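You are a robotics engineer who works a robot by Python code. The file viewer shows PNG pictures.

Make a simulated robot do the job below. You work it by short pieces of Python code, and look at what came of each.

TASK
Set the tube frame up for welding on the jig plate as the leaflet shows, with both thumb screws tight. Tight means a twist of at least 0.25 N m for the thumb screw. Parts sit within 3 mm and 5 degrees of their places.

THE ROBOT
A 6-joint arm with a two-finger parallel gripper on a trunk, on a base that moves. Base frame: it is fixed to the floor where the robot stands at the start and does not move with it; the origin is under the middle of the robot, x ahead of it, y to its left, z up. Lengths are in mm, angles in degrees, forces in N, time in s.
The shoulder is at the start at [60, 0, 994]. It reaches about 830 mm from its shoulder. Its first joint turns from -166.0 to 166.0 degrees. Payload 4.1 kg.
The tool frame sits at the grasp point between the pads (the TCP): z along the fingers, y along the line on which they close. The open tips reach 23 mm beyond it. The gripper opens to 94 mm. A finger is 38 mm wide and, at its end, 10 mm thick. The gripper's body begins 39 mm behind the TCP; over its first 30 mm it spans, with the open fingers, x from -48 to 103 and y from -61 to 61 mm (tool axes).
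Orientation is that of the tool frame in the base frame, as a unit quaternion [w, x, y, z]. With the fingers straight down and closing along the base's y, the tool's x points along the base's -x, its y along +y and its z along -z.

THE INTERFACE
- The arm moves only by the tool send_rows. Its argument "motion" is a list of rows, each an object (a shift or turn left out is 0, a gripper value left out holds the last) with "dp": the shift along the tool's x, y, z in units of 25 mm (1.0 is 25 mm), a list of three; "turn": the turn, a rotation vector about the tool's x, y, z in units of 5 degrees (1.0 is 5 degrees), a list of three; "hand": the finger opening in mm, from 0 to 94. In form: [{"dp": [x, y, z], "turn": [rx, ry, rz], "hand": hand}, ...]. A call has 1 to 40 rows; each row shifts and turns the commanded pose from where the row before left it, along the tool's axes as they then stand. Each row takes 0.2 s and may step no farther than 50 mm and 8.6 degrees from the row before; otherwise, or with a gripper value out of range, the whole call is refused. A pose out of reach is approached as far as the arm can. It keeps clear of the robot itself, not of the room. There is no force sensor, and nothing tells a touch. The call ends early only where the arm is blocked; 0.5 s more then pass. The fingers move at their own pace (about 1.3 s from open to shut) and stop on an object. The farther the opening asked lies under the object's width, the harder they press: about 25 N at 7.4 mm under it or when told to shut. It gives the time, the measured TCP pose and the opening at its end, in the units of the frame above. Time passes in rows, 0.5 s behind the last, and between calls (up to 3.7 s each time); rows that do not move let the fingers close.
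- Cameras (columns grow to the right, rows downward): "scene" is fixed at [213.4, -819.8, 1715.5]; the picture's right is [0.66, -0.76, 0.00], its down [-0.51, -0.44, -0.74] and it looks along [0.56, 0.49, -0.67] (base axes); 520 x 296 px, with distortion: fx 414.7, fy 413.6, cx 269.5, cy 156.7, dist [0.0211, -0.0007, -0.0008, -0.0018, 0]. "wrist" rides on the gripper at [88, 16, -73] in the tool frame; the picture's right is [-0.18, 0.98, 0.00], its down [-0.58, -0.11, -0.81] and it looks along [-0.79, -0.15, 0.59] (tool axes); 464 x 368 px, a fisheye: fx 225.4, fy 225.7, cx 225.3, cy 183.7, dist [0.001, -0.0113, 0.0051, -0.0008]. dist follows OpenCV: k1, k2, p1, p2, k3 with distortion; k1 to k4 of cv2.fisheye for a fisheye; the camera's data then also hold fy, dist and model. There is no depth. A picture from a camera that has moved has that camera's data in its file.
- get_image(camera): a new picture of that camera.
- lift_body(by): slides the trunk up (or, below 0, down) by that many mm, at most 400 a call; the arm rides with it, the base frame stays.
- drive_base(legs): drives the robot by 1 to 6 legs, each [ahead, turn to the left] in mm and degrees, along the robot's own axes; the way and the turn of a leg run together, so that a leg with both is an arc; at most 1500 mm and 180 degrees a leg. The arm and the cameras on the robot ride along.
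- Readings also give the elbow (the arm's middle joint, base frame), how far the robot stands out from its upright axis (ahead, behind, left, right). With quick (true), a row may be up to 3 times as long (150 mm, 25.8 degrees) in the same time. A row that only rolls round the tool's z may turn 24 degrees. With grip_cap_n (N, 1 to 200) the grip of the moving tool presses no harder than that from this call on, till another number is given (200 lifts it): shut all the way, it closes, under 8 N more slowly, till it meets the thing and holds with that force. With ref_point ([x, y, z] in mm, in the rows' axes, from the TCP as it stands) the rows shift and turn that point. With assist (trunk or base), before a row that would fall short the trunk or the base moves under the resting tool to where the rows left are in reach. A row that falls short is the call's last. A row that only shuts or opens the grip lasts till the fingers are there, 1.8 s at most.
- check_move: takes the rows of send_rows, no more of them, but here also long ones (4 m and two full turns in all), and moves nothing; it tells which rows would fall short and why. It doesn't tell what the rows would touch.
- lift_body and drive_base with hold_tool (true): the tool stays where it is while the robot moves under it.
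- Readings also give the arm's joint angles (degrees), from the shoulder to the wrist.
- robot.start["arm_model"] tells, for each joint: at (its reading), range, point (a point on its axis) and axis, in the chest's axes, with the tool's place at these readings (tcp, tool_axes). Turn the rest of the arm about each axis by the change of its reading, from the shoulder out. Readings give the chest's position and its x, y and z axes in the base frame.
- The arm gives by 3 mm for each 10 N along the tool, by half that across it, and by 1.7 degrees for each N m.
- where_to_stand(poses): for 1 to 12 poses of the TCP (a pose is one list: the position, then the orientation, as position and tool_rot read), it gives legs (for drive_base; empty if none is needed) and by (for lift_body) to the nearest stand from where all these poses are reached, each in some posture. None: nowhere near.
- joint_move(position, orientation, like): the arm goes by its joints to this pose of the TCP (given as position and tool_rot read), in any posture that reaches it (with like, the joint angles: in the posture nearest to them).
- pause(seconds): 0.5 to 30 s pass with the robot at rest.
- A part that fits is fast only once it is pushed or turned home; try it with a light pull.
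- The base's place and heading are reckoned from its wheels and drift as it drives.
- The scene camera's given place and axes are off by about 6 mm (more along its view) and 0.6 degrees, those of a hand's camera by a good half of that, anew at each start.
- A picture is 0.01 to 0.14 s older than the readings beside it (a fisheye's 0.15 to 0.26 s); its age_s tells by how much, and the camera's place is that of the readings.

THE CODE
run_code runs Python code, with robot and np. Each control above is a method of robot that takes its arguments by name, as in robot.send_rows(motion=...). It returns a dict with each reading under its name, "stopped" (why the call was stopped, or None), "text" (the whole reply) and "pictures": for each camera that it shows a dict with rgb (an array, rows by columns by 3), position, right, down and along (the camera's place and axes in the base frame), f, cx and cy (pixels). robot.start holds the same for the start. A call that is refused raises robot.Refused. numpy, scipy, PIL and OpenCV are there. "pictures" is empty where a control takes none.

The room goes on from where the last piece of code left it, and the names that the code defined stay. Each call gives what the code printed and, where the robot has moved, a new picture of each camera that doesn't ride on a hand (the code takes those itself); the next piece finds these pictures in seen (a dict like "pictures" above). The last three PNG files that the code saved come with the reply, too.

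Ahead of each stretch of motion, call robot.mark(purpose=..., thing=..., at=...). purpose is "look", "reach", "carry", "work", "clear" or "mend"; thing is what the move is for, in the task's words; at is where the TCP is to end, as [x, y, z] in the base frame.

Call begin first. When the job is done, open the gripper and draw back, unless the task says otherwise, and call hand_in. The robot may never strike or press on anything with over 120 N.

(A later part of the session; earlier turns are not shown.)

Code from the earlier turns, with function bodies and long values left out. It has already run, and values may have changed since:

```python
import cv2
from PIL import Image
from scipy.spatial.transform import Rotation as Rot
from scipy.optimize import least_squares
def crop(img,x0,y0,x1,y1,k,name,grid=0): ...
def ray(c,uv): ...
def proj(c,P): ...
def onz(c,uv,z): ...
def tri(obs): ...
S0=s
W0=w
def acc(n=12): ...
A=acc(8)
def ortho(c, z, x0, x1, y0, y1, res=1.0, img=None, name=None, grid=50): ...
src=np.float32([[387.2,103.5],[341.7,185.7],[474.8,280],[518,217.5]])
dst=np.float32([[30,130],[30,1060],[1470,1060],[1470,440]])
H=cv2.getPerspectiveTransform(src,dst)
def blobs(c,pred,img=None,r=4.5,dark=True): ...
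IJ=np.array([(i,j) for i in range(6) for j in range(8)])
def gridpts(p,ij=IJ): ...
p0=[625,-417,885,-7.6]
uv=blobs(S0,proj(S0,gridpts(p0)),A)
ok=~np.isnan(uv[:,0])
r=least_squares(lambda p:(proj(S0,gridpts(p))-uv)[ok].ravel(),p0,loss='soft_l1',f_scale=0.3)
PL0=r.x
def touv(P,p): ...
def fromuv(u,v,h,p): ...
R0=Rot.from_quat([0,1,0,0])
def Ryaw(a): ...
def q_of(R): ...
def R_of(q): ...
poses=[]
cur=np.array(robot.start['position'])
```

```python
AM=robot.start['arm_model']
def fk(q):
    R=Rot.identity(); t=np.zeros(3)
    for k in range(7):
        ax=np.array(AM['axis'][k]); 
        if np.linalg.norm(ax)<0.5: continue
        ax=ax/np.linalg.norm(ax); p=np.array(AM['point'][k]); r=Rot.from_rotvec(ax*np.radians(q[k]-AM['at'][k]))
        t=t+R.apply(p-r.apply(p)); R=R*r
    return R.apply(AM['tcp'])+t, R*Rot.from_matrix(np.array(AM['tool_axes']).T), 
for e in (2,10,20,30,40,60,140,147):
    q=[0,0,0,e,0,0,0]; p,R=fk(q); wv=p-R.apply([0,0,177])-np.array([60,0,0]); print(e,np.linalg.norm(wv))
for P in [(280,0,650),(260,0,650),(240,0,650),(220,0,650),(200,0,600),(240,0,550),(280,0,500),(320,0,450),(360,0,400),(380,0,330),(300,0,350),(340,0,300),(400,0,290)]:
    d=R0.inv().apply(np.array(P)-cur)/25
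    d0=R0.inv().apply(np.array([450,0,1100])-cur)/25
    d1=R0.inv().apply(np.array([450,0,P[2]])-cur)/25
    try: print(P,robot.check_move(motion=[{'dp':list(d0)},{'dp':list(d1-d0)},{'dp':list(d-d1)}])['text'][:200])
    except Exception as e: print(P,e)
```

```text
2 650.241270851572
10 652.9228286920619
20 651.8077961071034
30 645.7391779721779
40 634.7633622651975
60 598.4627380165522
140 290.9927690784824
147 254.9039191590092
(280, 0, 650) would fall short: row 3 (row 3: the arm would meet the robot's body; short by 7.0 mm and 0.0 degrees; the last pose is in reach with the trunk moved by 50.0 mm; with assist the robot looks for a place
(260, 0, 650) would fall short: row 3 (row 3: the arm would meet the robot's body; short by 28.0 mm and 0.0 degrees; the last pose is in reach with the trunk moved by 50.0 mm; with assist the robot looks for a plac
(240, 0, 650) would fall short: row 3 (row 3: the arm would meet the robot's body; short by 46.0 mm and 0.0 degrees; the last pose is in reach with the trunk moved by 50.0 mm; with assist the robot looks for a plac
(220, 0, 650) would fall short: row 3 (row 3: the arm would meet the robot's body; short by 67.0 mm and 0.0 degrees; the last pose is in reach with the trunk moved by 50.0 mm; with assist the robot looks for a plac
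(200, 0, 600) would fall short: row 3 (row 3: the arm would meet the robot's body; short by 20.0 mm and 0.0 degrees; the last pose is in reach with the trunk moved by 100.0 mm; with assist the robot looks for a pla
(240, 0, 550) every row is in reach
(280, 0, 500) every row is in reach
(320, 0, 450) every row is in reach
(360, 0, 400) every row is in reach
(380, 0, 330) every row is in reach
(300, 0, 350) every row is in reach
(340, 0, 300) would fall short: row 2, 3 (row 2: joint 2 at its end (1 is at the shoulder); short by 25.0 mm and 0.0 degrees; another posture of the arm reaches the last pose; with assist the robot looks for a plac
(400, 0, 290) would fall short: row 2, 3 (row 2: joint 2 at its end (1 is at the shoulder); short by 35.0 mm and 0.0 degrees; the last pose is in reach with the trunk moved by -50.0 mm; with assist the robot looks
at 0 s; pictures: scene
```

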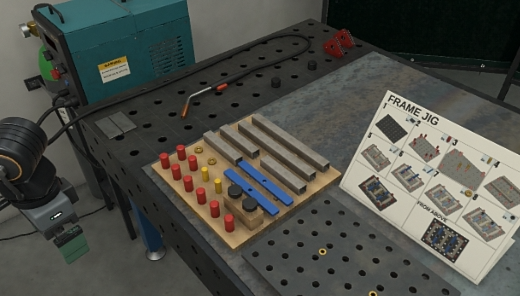

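```python
def sim(legs,x=0,y=0,h=0):
    for a,t in legs:
        tr=np.radians(t); ch=a if abs(tr)<1e-6 else a*np.sin(tr/2)/(tr/2)
        x+=ch*np.cos(np.radians(h+t/2)); y+=ch*np.sin(np.radians(h+t/2)); h+=t
    return np.array([x,y,h])
tg=fromuv(-390,-48,0,PL0)
f=lambda p:[[40,p[0]],[p[1],0],[40,PL0[3]-p[0]]]
r=least_squares(lambda p:sim(f(p))[:2]-tg[:2],[-55,330])
legs=[[float(a),float(b)] for a,b in f(r.x)]; print(tg,legs)
LOG=[]
def snap(tag=''):
    r=robot.get_image(camera='wrist'); c=r['pictures']['wrist']; c['tag']=tag; c['read']={k:v for k,v in LAST.items() if k not in('pictures','text')}
    LOG.append(c); return c
def show(c,name='w.png',k=3): Image.fromarray(cv2.resize(c['rgb'],None,fx=k,fy=k,interpolation=cv2.INTER_CUBIC)).save(name)
robot.mark(purpose='reach',thing='red pins on the tray (stand at the table)',at=[float(x) for x in fromuv(-72,219,274,PL0)])
LAST=robot.drive_base(legs=legs); print(LAST['text'])
c=snap('drive1'); show(c); print({k:v for k,v in c.items() if k not in('rgb','read')})
```

```text
[ 245.15 -317.94  884.71] [[40.0, -57.32147614746929], [331.15462744929243, 0.0], [40.0, 49.69653263457335]]
t: 7.0
position: [535.7, -620.4, 1158.3]
tool_rot: [0.0, 0.06, 0.998, 0.001]
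grip_width: 93.8
joint angles: [45.7, -0.3, 0.0, 91.5, 0.0, 88.8, -45.7]
elbow: [329.2, -353.6, 1304.6]
trunk travel left (down, up): [-424.0, 166.0]
robot x, y, heading: [252.5, -314.6, -6.6]
stands out: [372.0, 262.0, 271.0, 327.0]
chest position: [250.1, -318.0, 994.4]
chest axes: [[0.9928, -0.1196, 0.0001], [0.1196, 0.9928, 0.0], [-0.0001, 0.0, 1.0]]
{'position': array([ 451.2, -594.4, 1232.8]), 'right': array([0.3 , 0.95, 0.  ]), 'down': array([ 0.56, -0.18,  0.81]), 'along': array([ 0.77, -0.24, -0.59]), 'f': 225.4, 'cx': 225.3, 'cy': 183.7, 'fy': 225.7, 'dist': array([ 0.  , -0.01,  0.01, -0.  ]), 'model': 'fisheye', 'age_s': 0.174, 'tag': 'drive1'}
at 7 s; pictures: scene, w.png
```

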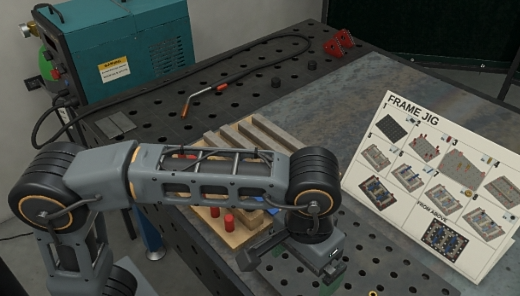

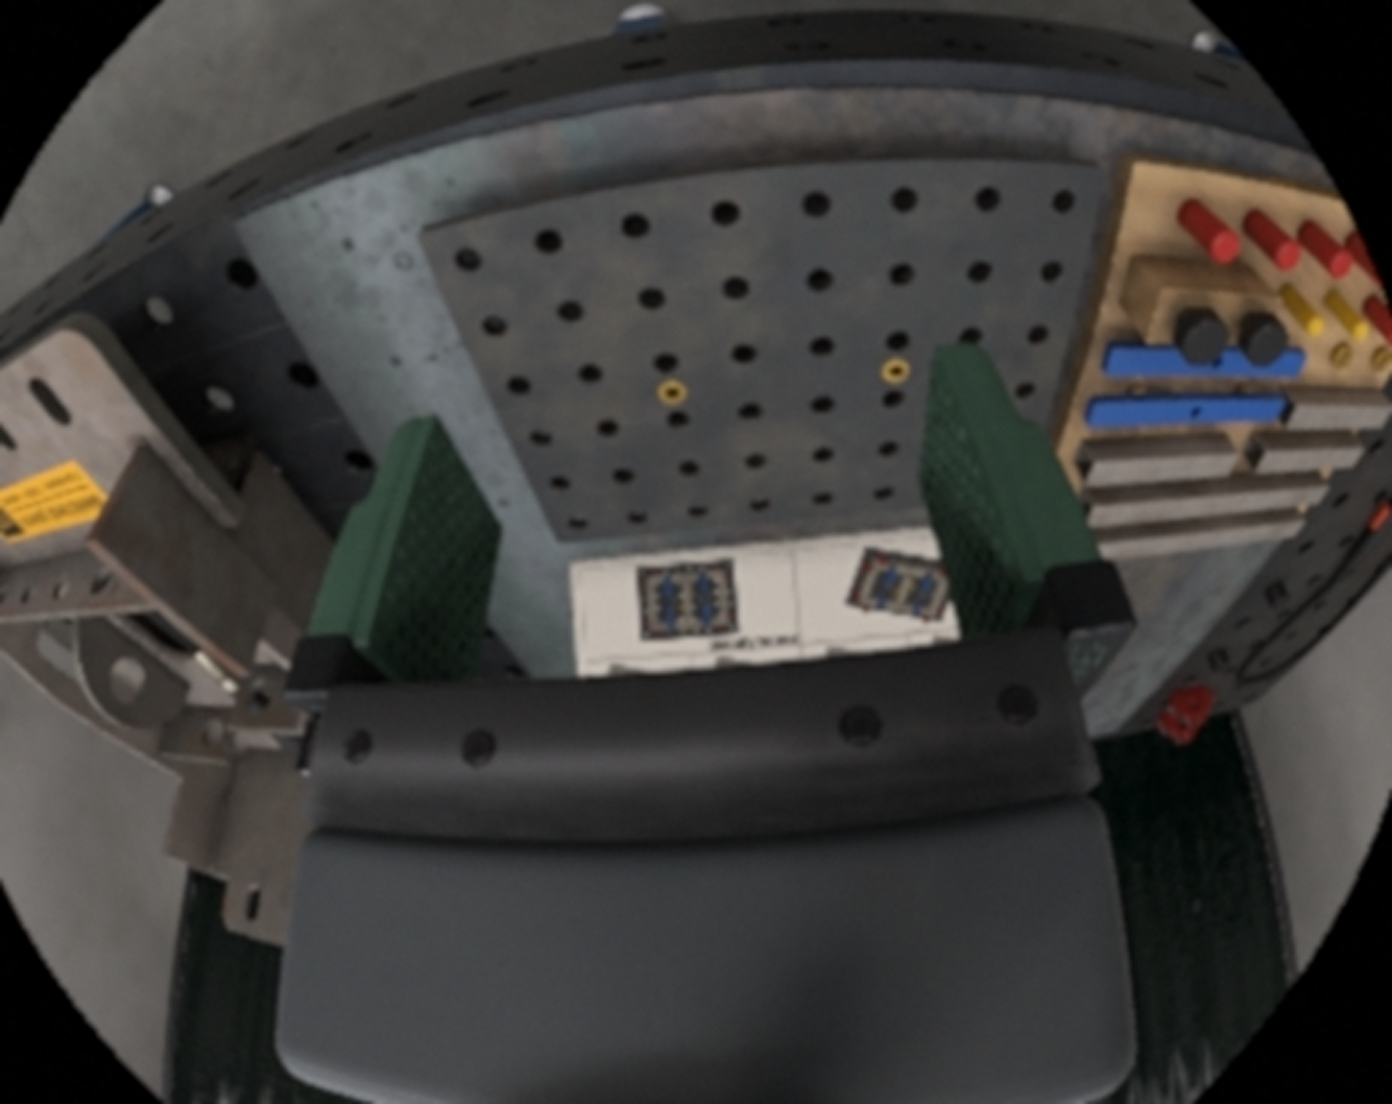

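```python
np.set_printoptions(precision=3)
def camR(c):
    R=np.array([c['right'],c['down'],c['along']]); U,_,Vt=np.linalg.svd(R); return U@Vt
def mkcam(c,pos,R):
    d=dict(c); d['position']=np.array(pos,float); d['right'],d['down'],d['along']=R; return d
def holes(c,p,ij=IJ,rad=6.0,search=4.0,minc=0.3):
    # find dark discs by resampling on the plate plane; returns image points of their centres
    g=cv2.cvtColor(c['rgb'].astype(np.float32),cv2.COLOR_RGB2GRAY); rgb=c['rgb'].astype(np.float32)
    P=gridpts(p,ij); out=np.full((len(P),2),np.nan); st=0.5; n=int((rad+7)/st); ax=np.arange(-n,n+1)*st; X,Y=np.meshgrid(ax,ax,indexing='ij'); D=np.hypot(X,Y); info=[]
    for k,P0 in enumerate(P):
        Q=P0.copy(); good=True
        for it in range(5):
            uv=proj(c,np.c_[Q[0]+X.ravel(),Q[1]+Y.ravel(),np.full(X.size,Q[2])]).astype(np.float32)
            if uv.min()<1 or uv[:,0].max()>g.shape[1]-2 or uv[:,1].max()>g.shape[0]-2: good=False;break
            mx,my=uv[:,0].reshape(X.shape),uv[:,1].reshape(X.shape)
            w_=cv2.remap(g,mx,my,cv2.INTER_LINEAR); ring=(D>rad+3.5)&(D<rad+7); bg=np.median(w_[ring])
            m=np.clip(((bg-w_)/max(bg,1)-0.12)/0.25,0,1)*(D<rad+4.5)
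            if m.sum()<20: good=False;break
            Q[:2]+=np.array([(m*X).sum(),(m*Y).sum()])/m.sum()
        if good:
            col=cv2.remap(rgb,mx,my,cv2.INTER_LINEAR)[ring]; area=m.sum()*st*st; ra=np.sqrt(area/np.pi)
            chroma=np.abs(col-col.mean(1,keepdims=True)).max(1)
            if w_[ring].std()/bg<0.09 and np.percentile(chroma,97)<14 and rad-1.3<ra<rad+2 and np.linalg.norm(Q-P0)<search and bg>35:
                out[k]=proj(c,Q)[0]; info.append(ra)
    return out,info
c=LOG[-1]
man={(0,0):(1063,201),(0,7):(468,259),(5,7):(578,523),(5,2):(884,492),(2,0):(1038,334),(0,3):(816,204)}
ij=np.array(list(man)); uv=(np.array(list(man.values()))+0.5)/3-0.5
r=least_squares(lambda p:(proj(c,gridpts(p,ij))-uv).ravel(),PL0); print(r.x,r.fun)
uv,info=holes(c,r.x); ok=~np.isnan(uv[:,0]); print(ok.sum(),np.mean(info))
r=least_squares(lambda p:(proj(c,gridpts(p))-uv)[ok].ravel(),r.x); print(r.x,np.std(r.fun)); PL=r.x
def pnp(c,p,uv,ij=IJ):
    ok=~np.isnan(uv[:,0]); Rc=camR(c); P=gridpts(p,ij)[ok]
    f=lambda x:mkcam(c,c['position']+x[:3],Rc@Rot.from_rotvec(np.radians(x[3:])).as_matrix().T)
    r=least_squares(lambda x:(proj(f(x),P)-uv[ok]).ravel(),np.zeros(6),loss='soft_l1',f_scale=0.3)
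    return f(r.x),r.x,np.std(r.fun),ok.sum()
print(pnp(c,PL,uv)[1:])
print('chest',touv(LAST['chest position'],PL))
print('edge',touv(onz(c,[(200,22),(300,19.5),(120,50)],865),PL))
print('foot',touv(onz(c,[(214,6)],10),PL), touv(onz(c,[(206,8),(222,6),(214,1)],5),PL))
```

```text
[ 642.713 -419.759  886.077   -8.333] [ 0.073 -0.009 -0.122  0.08   0.066 -0.077 -0.069 -0.031 -0.11  -0.055  0.141  0.042]
15 7.5045867
[ 641.971 -420.127  887.374   -8.368] 0.12786833550446478
(array([ 2.026, -0.317,  2.388,  0.046,  0.354,  0.012]), np.float64(0.11785748497138278), np.int64(15))
chest [[-402.562  -44.012  107.026]]
edge [[-88.918 251.336 -22.374]
 [-76.892  95.529 -22.374]
 [-79.245 396.495 -22.374]]
foot [[   9.153  283.623 -877.374]] [[  13.147  325.225 -882.374]
 [  16.897  244.821 -882.374]
 [ -17.809  278.974 -882.374]]
at 7 s; pictures: none, as the robot has not moved
```

```python
robot.mark(purpose='reach',thing='red pins on the tray (stand at the table)',at=[float(x) for x in fromuv(8,219,272,PL)])
LAST=robot.drive_base(legs=[[90,-1.4]]); print(LAST['text'])
c=snap('drive2'); show(c)
uv,info=holes(c,PL,rad=6.5,search=12); ok=~np.isnan(uv[:,0]); print(ok.sum(),np.mean(info))
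r=least_squares(lambda p:(proj(c,gridpts(p))-uv)[ok].ravel(),PL); print(r.x,np.std(r.fun)); PL=r.x
print('chest',touv(LAST['chest position'],PL))
print(pnp(c,PL,uv)[1:])
```

```text
t: 8.4
position: [620.5, -639.0, 1159.1]
tool_rot: [0.0, 0.071, 0.997, -0.001]
grip_width: 93.8
joint angles: [45.7, -0.3, 0.0, 91.5, 0.0, 88.8, -45.8]
elbow: [422.5, -363.2, 1306.1]
trunk travel left (down, up): [-424.0, 166.0]
robot x, y, heading: [341.0, -326.6, -8.3]
stands out: [372.0, 262.0, 271.0, 327.0]
chest position: [342.3, -329.6, 993.2]
chest axes: [[0.9898, -0.1425, 0.0001], [0.1425, 0.9898, 0.0], [-0.0001, 0.0001, 1.0]]
45 8.163066
[ 642.492 -419.36   886.099   -8.089] 0.12358264088320298
chest [[-309.835  -46.627  107.101]]
(array([ 0.895, -0.969,  0.608,  0.128,  0.155,  0.034]), np.float64(0.10685735871612707), np.int64(45))
at 8 s; pictures: scene, w.png
```

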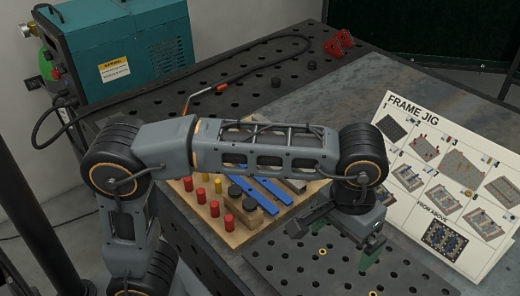

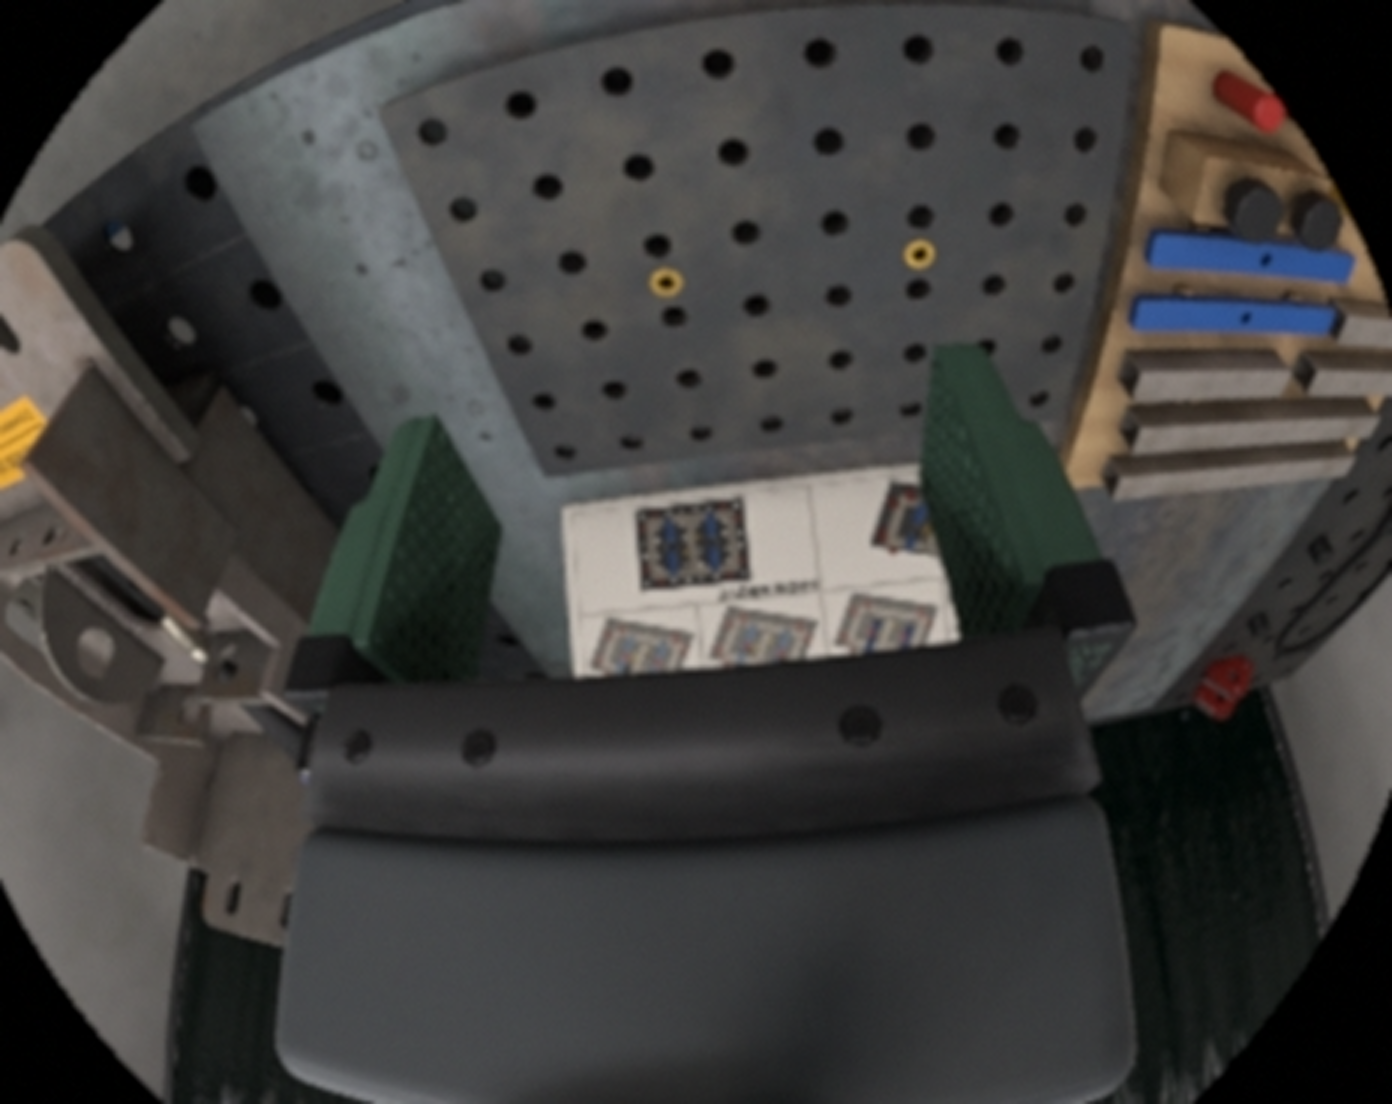

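```python
# work frame: origin at near-left hole, X away from the robot, Y to the left, Z up
WO=PL[:3].copy(); WR=Rot.from_euler('z',PL[3],degrees=True)
def toW(P): return WR.inv().apply(np.asarray(P,float)-WO)
def toB(P): return WR.apply(np.asarray(P,float))+WO
PW=np.array([0,0,0,0.])
def camW(c):
    return mkcam(c,toW(c['position']),camR(c)@WR.as_matrix())
for c_ in [W0]+LOG:
    rd=c_.get('read',robot.start); Rt=R_of(rd['tool_rot']); print(Rt.inv().apply(c_['position']-np.array(rd['position'])))
RCT=camR(W0)@R0.as_matrix()   # rows: camera axes in tool frame
print(RCT)
Rt=Rot.from_matrix(camR(LOG[-1]).T@RCT)
CMD=[toW(LOG[-1]['position']-Rt.apply([87.5,16.2,-73])), WR.inv()*Rt]
def yawof(R): return np.degrees((R*R0.inv()).as_rotvec())
print(CMD[0],yawof(CMD[1]),toW(LAST['position']),yawof(WR.inv()*R_of(LAST['tool_rot'])))
HAND=94
from scipy.spatial.transform import Slerp
def rows_from(poses,hands=None,start=None):
    p,R=start or CMD; rows=[]
    for k,(p1,R1) in enumerate(poses):
        row={'dp':[float(x) for x in R.inv().apply(p1-p)/25],'turn':[float(x) for x in np.degrees((R.inv()*R1).as_rotvec())/5]}
        if hands is not None and hands[k] is not None: row['hand']=float(hands[k])
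        rows.append(row); p,R=p1,R1
    return rows
def path(pts,R1=None,vmax=42,acc=16,rnd=35,tspan=(0,1),vend=None,start=None):
    # rounded polyline, eased at both ends; turning spread over tspan of the way
    p0,Ra=start or CMD; R1=Ra if R1 is None else R1
    P=[np.array(p0,float)]+[np.array(p,float) for p in pts]; D=[P[0]]
    for k in range(1,len(P)-1):
        a,b=P[k-1]-P[k],P[k+1]-P[k]; la,lb=np.linalg.norm(a),np.linalg.norm(b)
        if la<1e-6 or lb<1e-6: continue
        A_=P[k]+a/la*min(rnd,la/2); B_=P[k]+b/lb*min(rnd,lb/2)
        for t in np.linspace(0,1,12): D.append((1-t)**2*A_+2*t*(1-t)*P[k]+t*t*B_)
    D.append(P[-1]); D=np.array(D); s=np.r_[0,np.cumsum(np.linalg.norm(np.diff(D,axis=0),axis=1))]; L=s[-1]
    rv=(Ra.inv()*R1).as_rotvec(); ang=np.degrees(np.linalg.norm(rv))
    for n in range(1,200):
        v=np.minimum(np.minimum(np.arange(1,n+1)*acc,np.arange(n,0,-1)*(vend or acc)),vmax).astype(float)
        if v.sum()<L: continue
        f=np.cumsum(v)/v.sum(); tt=np.arange(1,n+1)/n
        g=np.clip((tt-tspan[0])/(tspan[1]-tspan[0]),0,1)
        if np.max(np.diff(np.r_[0,g]))*ang<=8.3: break
    return [(np.array([np.interp(ff*L,s,D[:,k]) for k in range(3)]) if L>1e-9 else D[-1], Ra*Rot.from_rotvec(rv*gg)) for ff,gg in zip(f,g)]
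def run(poses,hands=None,check=True,quiet=False,**kw):
    global LAST,CMD,HAND
    rows=rows_from(poses,hands)
    if check:
        t=robot.check_move(motion=rows[:40])['text']
        if 'every row is in reach' not in t: raise RuntimeError(t)
    for k in range(0,len(rows),40):
        LAST=robot.send_rows(motion=rows[k:k+40],**kw)
        if LAST['stopped']: print('STOPPED',LAST['text']); raise RuntimeError('stopped')
    CMD=[poses[-1][0].copy(),poses[-1][1]]
    if hands is not None:
        hh=[h for h in hands if h is not None]
        if hh: HAND=hh[-1]
    if not quiet: print('t',LAST['t'],'cmd',CMD[0],'read-cmd',toW(LAST['position'])-CMD[0],'rot',np.degrees((WR.inv()*R_of(LAST['tool_rot'])*CMD[1].inv()).as_rotvec()),'grip',LAST['grip_width'],'J',LAST['joint angles'],LAST['trunk travel left (down, up)'])
def go(pts,yaw=None,hand=None,hand_at=0,R=None,cap=None,**kw):
    ps=path(pts,R if R is not None else (None if yaw is None else Ryaw(yaw)),**kw); hs=[None]*len(ps)
    if hand is not None: hs[min(len(ps)-1,int(hand_at*len(ps)))]=hand
    run(ps,hs,**({} if cap is None else {'grip_cap_n':cap}))
def mark(purpose,thing,at): robot.mark(purpose=purpose,thing=thing,at=[float(x) for x in toB(at)])
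def look(tag=''):
    c=camW(snap(tag)); c['cmd']=(CMD[0].copy(),CMD[1]); LOG[-1]=c; return c
c=camW(LOG[-1]); c['cmd']=(CMD[0].copy(),CMD[1]); OLD=LOG; LOG=[c]
mark('reach','first red pin',(-8,105,32))
go([(2,-60,215)],yaw=0)
c=look('A'); show(c,'a.png')
go([(-6,105,130)],hand=44)
c=look('B'); show(c,'b.png')
```

```text
[ 86.   16.3 -72.5]
[ 87.015  15.838 -74.458]
[ 86.997  15.582 -73.644]
[[-0.184  0.983  0.   ]
 [-0.582 -0.109 -0.806]
 [-0.792 -0.148  0.592]]
[   9.707 -221.173  273.732] [-0.058 -0.075 -0.109] [   9.133 -220.549  273.001] [-0.114 -0.008 -0.058]
t 10.1 cmd [  2. -60. 215.] read-cmd [-0.882  1.738 -1.199] rot [-0.229 -0.016 -0.058] grip 93.8 J [22.4, -18.9, 0.0, 119.1, -0.1, 79.7, -22.4] [-424.0, 166.0]
t 11.9 cmd [ -6. 105. 130.] read-cmd [-1.463  0.156 -0.899] rot [-0.122  0.106 -0.172] grip 43.9 J [-14.0, -19.7, 0.0, 134.3, -0.3, 65.5, 14.2] [-424.0, 166.0]
at 12 s; pictures: scene, a.png, b.png
```

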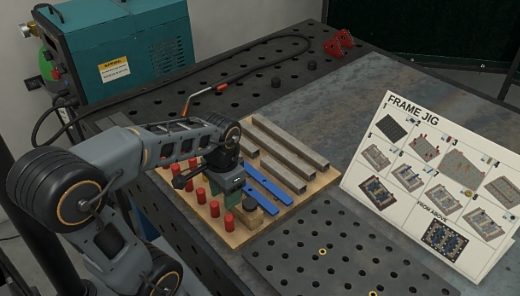

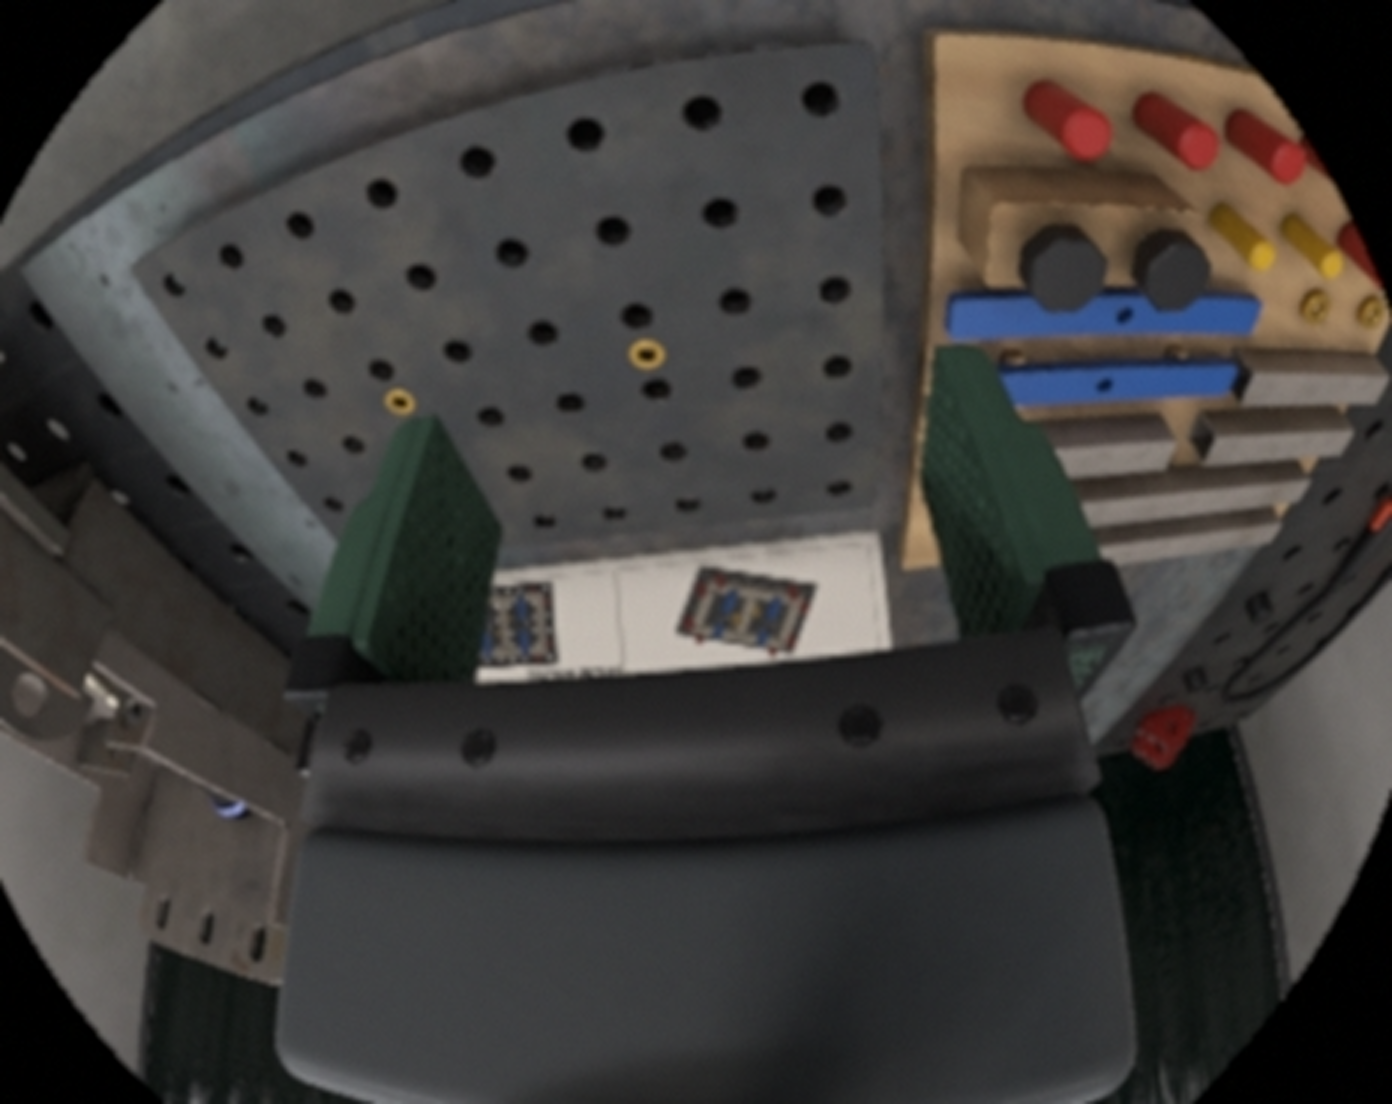

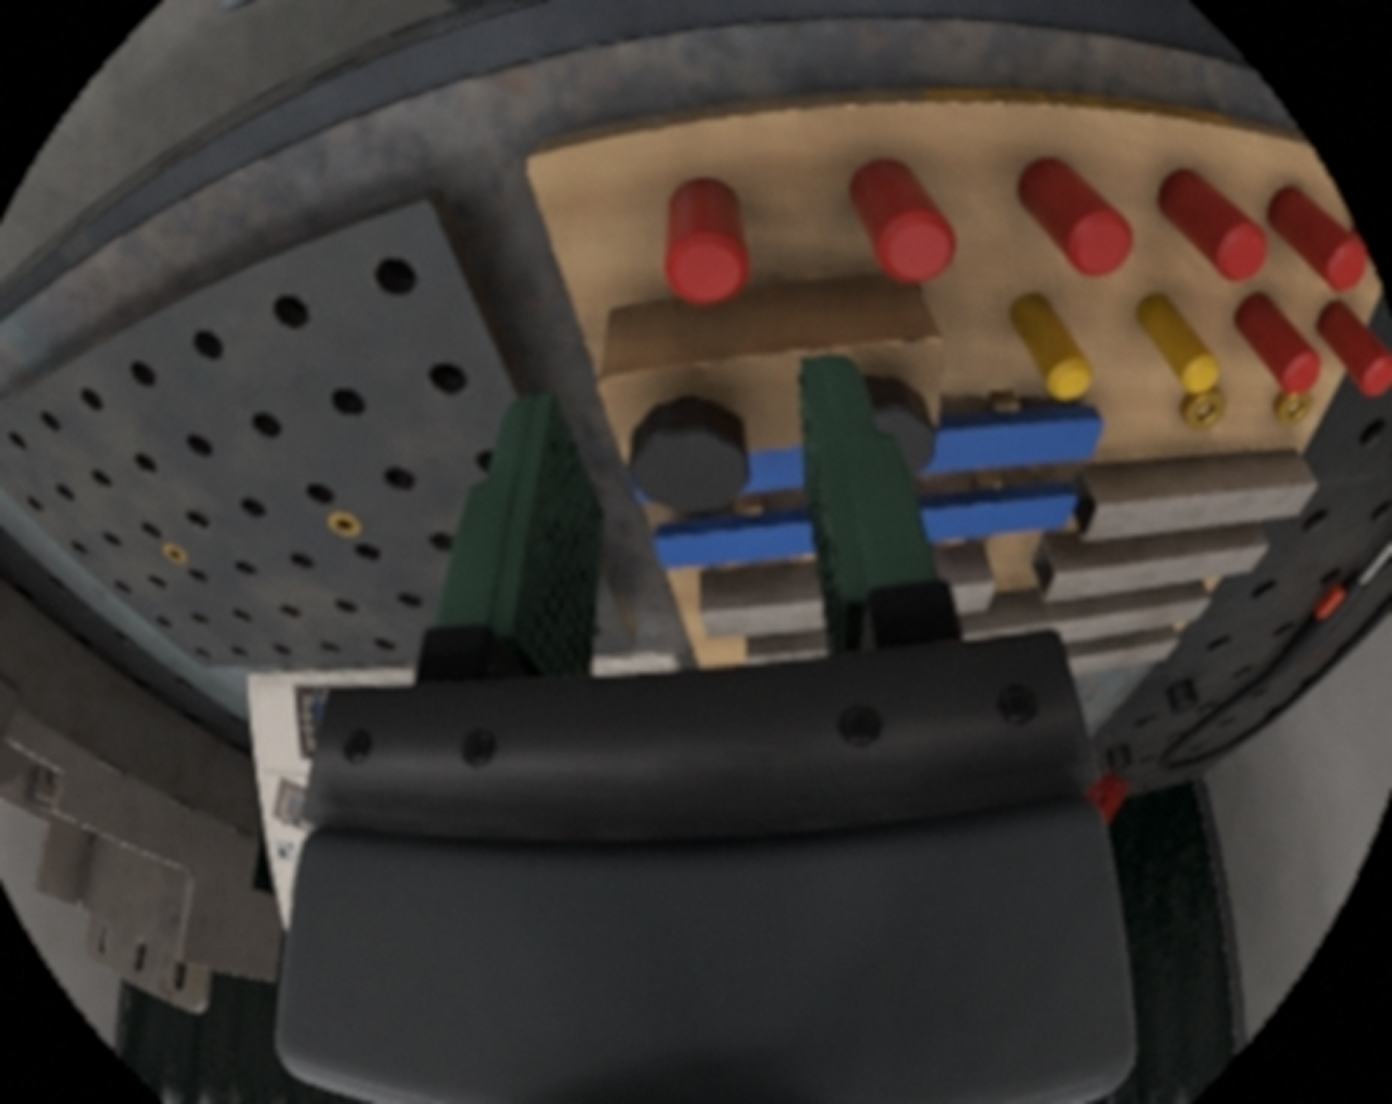

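```python
def locate(c,verbose=True):
    cc=c
    for it in range(2):
        uv,info=holes(cc,PW,rad=7.5,search=8 if it==0 else 2.0)
        cc,x,sd,n=pnp(cc,PW,uv)
    cc['uv']=uv; cc['given']=c.get('given',(c['position'].copy(),camR(c)))
    if verbose: print(c['tag'],'n',n,'sd',round(sd,3),'cam',cc['position'],'vs given',cc['position']-cc['given'][0],np.degrees(Rot.from_matrix(camR(cc).T@cc['given'][1]).as_rotvec()),'cam in cmd',c['cmd'][1].inv().apply(cc['position']-c['cmd'][0]), np.degrees(Rot.from_matrix((camR(cc)@c['cmd'][1].as_matrix()).T@RCT).as_rotvec()))
    return cc
def over(c,name,pts=(),k=3,box=None,lines=(),gamma=1.0):
    x0,y0,x1,y1=box or (0,0,c['rgb'].shape[1],c['rgb'].shape[0])
    src=(255*(c['rgb']/255.)**gamma).astype(np.uint8)
    im=np.ascontiguousarray(cv2.resize(src[y0:y1,x0:x1],None,fx=k,fy=k,interpolation=cv2.INTER_CUBIC))
    T=lambda q:(int(round(((q[0]-x0+0.5)*k-0.5)*16)),int(round(((q[1]-y0+0.5)*k-0.5)*16)))
    for q in pts:
        if not np.isnan(q[0]): cv2.circle(im,T(q),24,(0,255,0),-1,cv2.LINE_AA,4)
    for L in lines:
        q=proj(c,L)
        for a,b in zip(q[:-1],q[1:]): cv2.line(im,T(a),T(b),(0,255,255),1,cv2.LINE_AA,4)
    if box:
        for x in range((x0//10+1)*10,x1,10):
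            X=int((x-x0+0.5)*k); cv2.line(im,(X,0),(X,8),(0,255,0),1); cv2.putText(im,str(x),(X-12,20),0,0.4,(0,255,0),1)
        for y in range((y0//10+1)*10,y1,10):
            Y=int((y-y0+0.5)*k); cv2.line(im,(0,Y),(8,Y),(0,255,0),1); cv2.putText(im,str(y),(10,Y+4),0,0.4,(0,255,0),1)
    if name: Image.fromarray(im).save(name)
    return im
def circ(P,r,n=40): t=np.linspace(0,2*np.pi,n); return np.array(P)+np.c_[r*np.cos(t),r*np.sin(t),0*t]
V=[locate(c) for c in LOG]
over(V[1],'a.png',V[1]['uv'],lines=[circ(P,8) for P in gridpts(PW)],k=5,box=(30,10,310,190),gamma=0.7)
over(V[2],'b.png',V[2]['uv'],lines=[circ(P,8) for P in gridpts(PW)],k=7,box=(0,60,200,230),gamma=0.7)
over(V[2],'c.png',k=7,box=(130,90,330,240),gamma=0.6);
```

```text
drive2 n 46 sd 0.107 cam [ -76.849 -205.559  347.197] vs given [ 1.009 -0.827  0.597] [0.105 0.169 0.033] cam in cmd [ 86.489  15.374 -73.594] [-0.104  0.169 -0.033]
A n 42 sd 0.126 cam [-85.176 -43.354 289.543] vs given [ 1.517 -1.701  1.243] [-0.132  0.205  0.122] cam in cmd [ 87.176  16.646 -74.543] [0.164 0.089 0.031]
B n 37 sd 0.111 cam [-92.625 121.676 205.348] vs given [ 1.744 -0.117  1.647] [-0.046  0.167  0.154] cam in cmd [ 86.625  16.676 -75.348] [0.391 0.168 0.091]
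at 12 s; pictures: a.png, b.png, c.png
```

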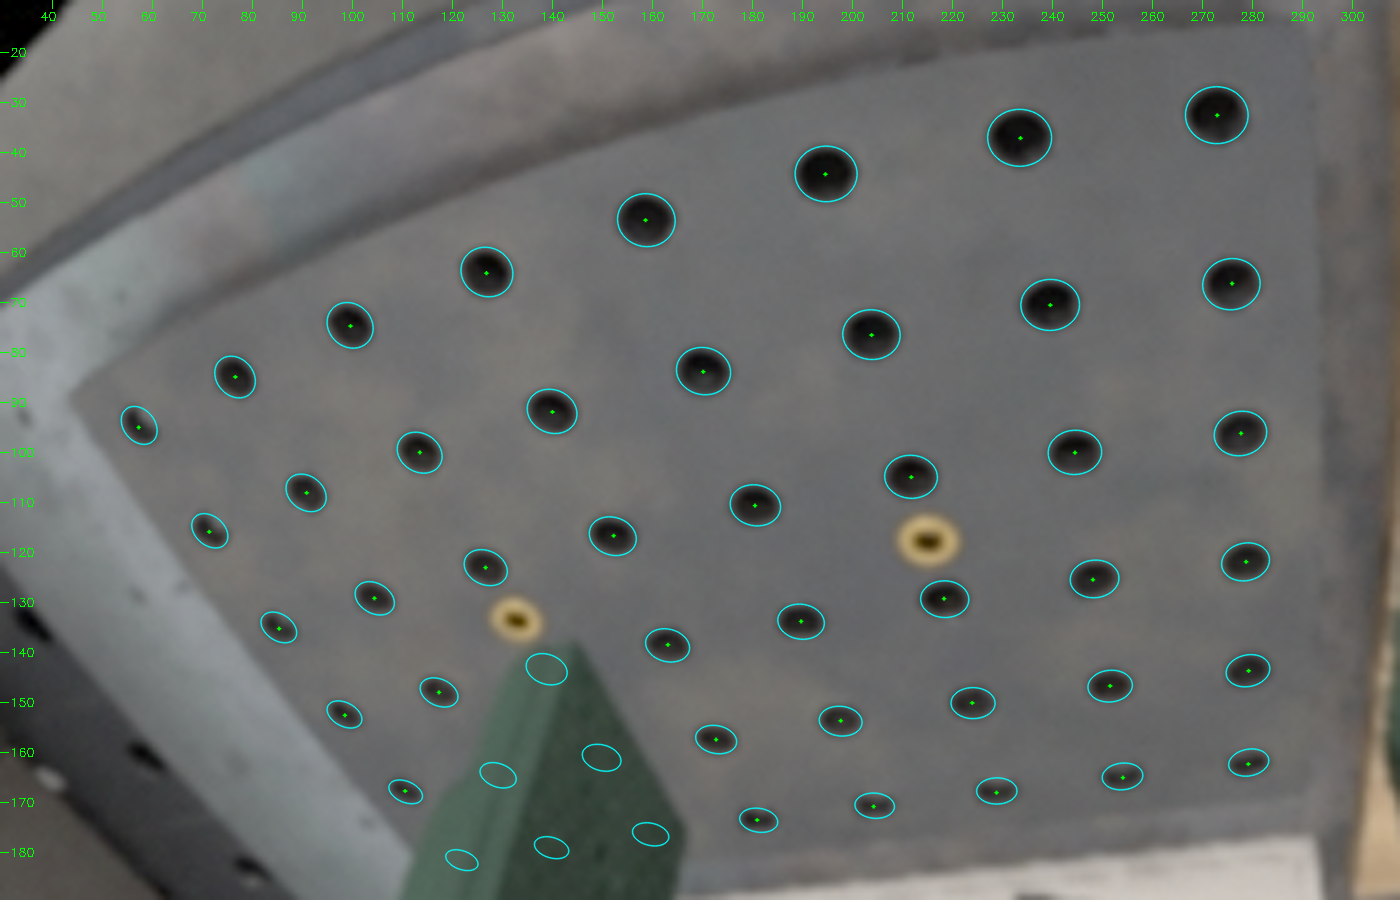

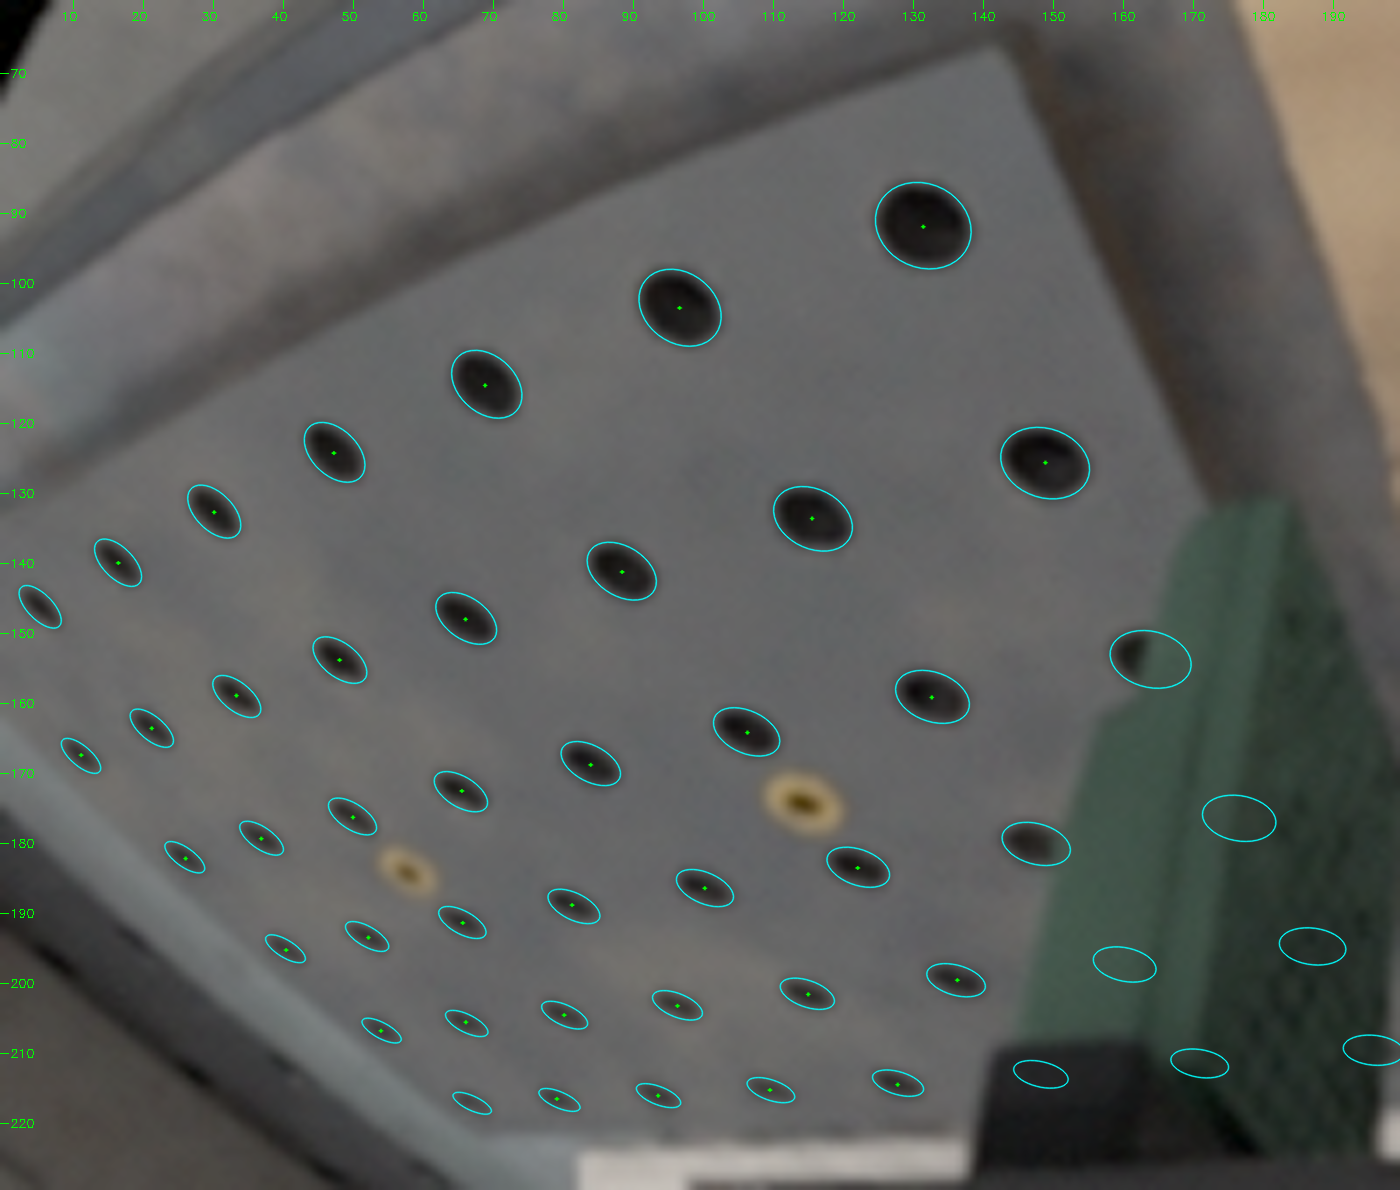

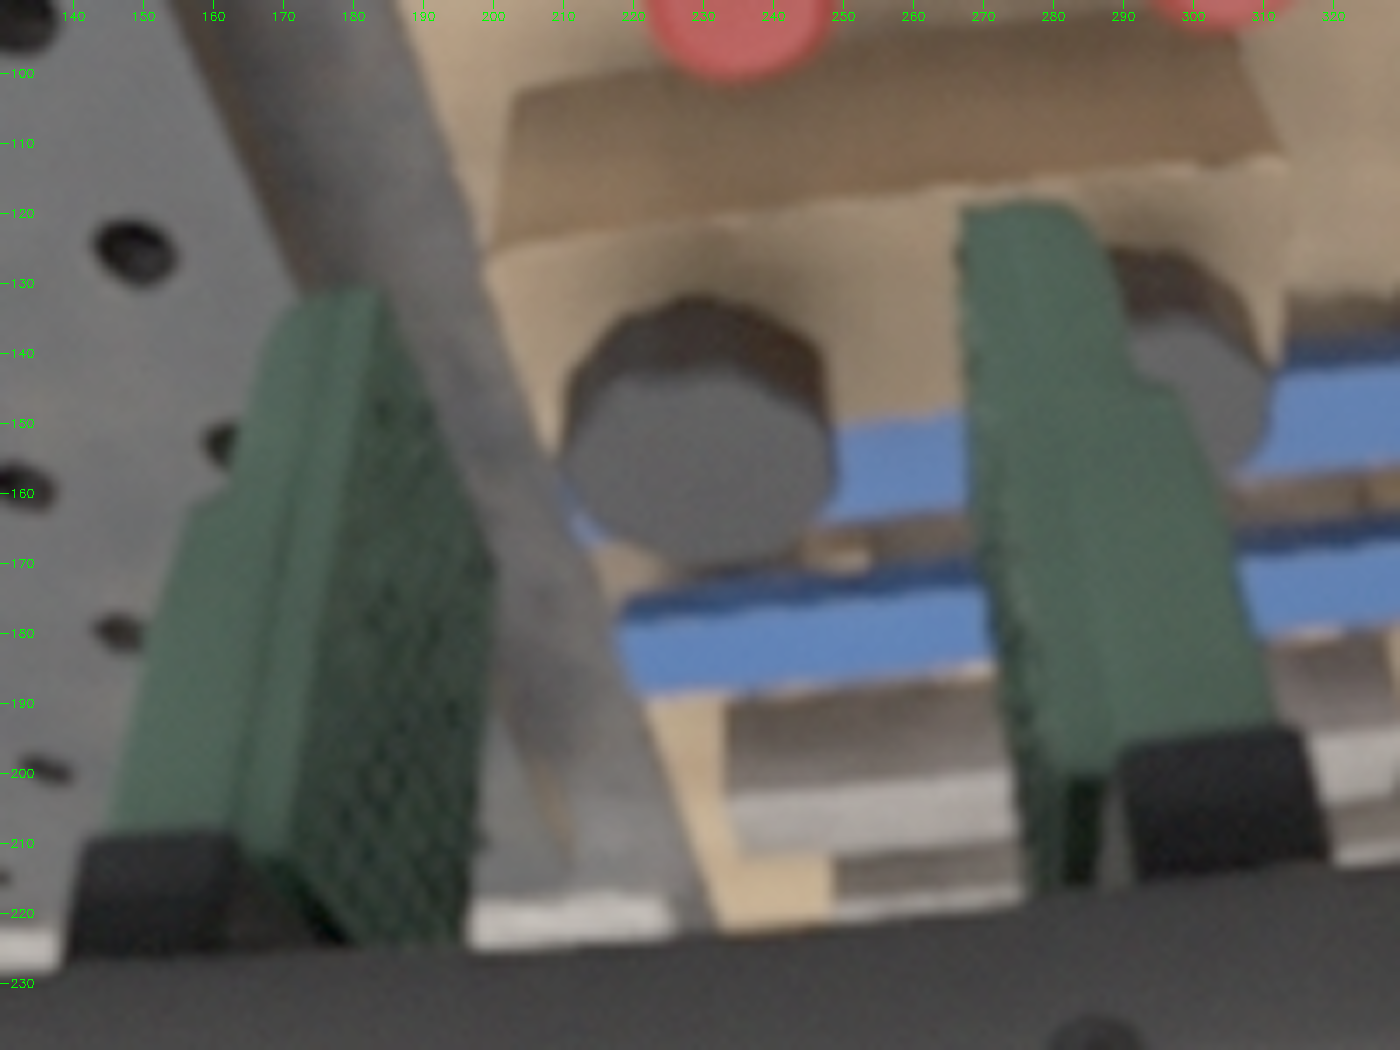

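```python
def toolcam(c,pos=None,R=None): return mkcam(c,HE[0] if pos is None else pos,HE[1] if R is None else R)
obs=[((19,-21.95,23),(183.5,130.5)),((-19,-21.95,23),(200.3,170.5)),((19,21.95,23),(266.5,119)),((19,-46.9,23),(144.5,138.3)),((-19,-46.9,23),(166.5,175.5)),((19,46.9,23),(311.5,115)),((-19,46.9,23),(306.5,157))]
P=np.array([o[0] for o in obs]); U=np.array([o[1] for o in obs])
r=least_squares(lambda x:(proj(toolcam(V[0],x,RCT),P)-U).ravel(),[87.5,16,-73]); print(r.x,r.fun)
HE=[r.x,RCT]
def fing(w):
    return [np.array([(19,s*w/2,-23),(19,s*w/2,23),(-19,s*w/2,23),(-19,s*w/2,-23)]) for s in(-1,1)]
def dens(L,n=10): return np.concatenate([np.linspace(a,b,n) for a,b in zip(L[:-1],L[1:])])
over(toolcam(V[1]),'a.png',lines=[dens(L) for L in fing(93.8)],k=6,box=(100,100,360,235),gamma=0.5)
over(toolcam(V[2]),'b.png',lines=[dens(L) for L in fing(43.9)],k=8,box=(140,100,320,235),gamma=0.5)
over(V[2],'c.png',k=6,box=(200,30,464,160),gamma=0.8);
```

```text
[ 92.117  14.616 -71.555] [ 0.631 -1.17   1.716  1.875 -1.529 -1.448 -0.318 -1.16   1.182  1.248 -0.536 -1.764 -0.663  3.511]
at 12 s; pictures: a.png, b.png, c.png
```

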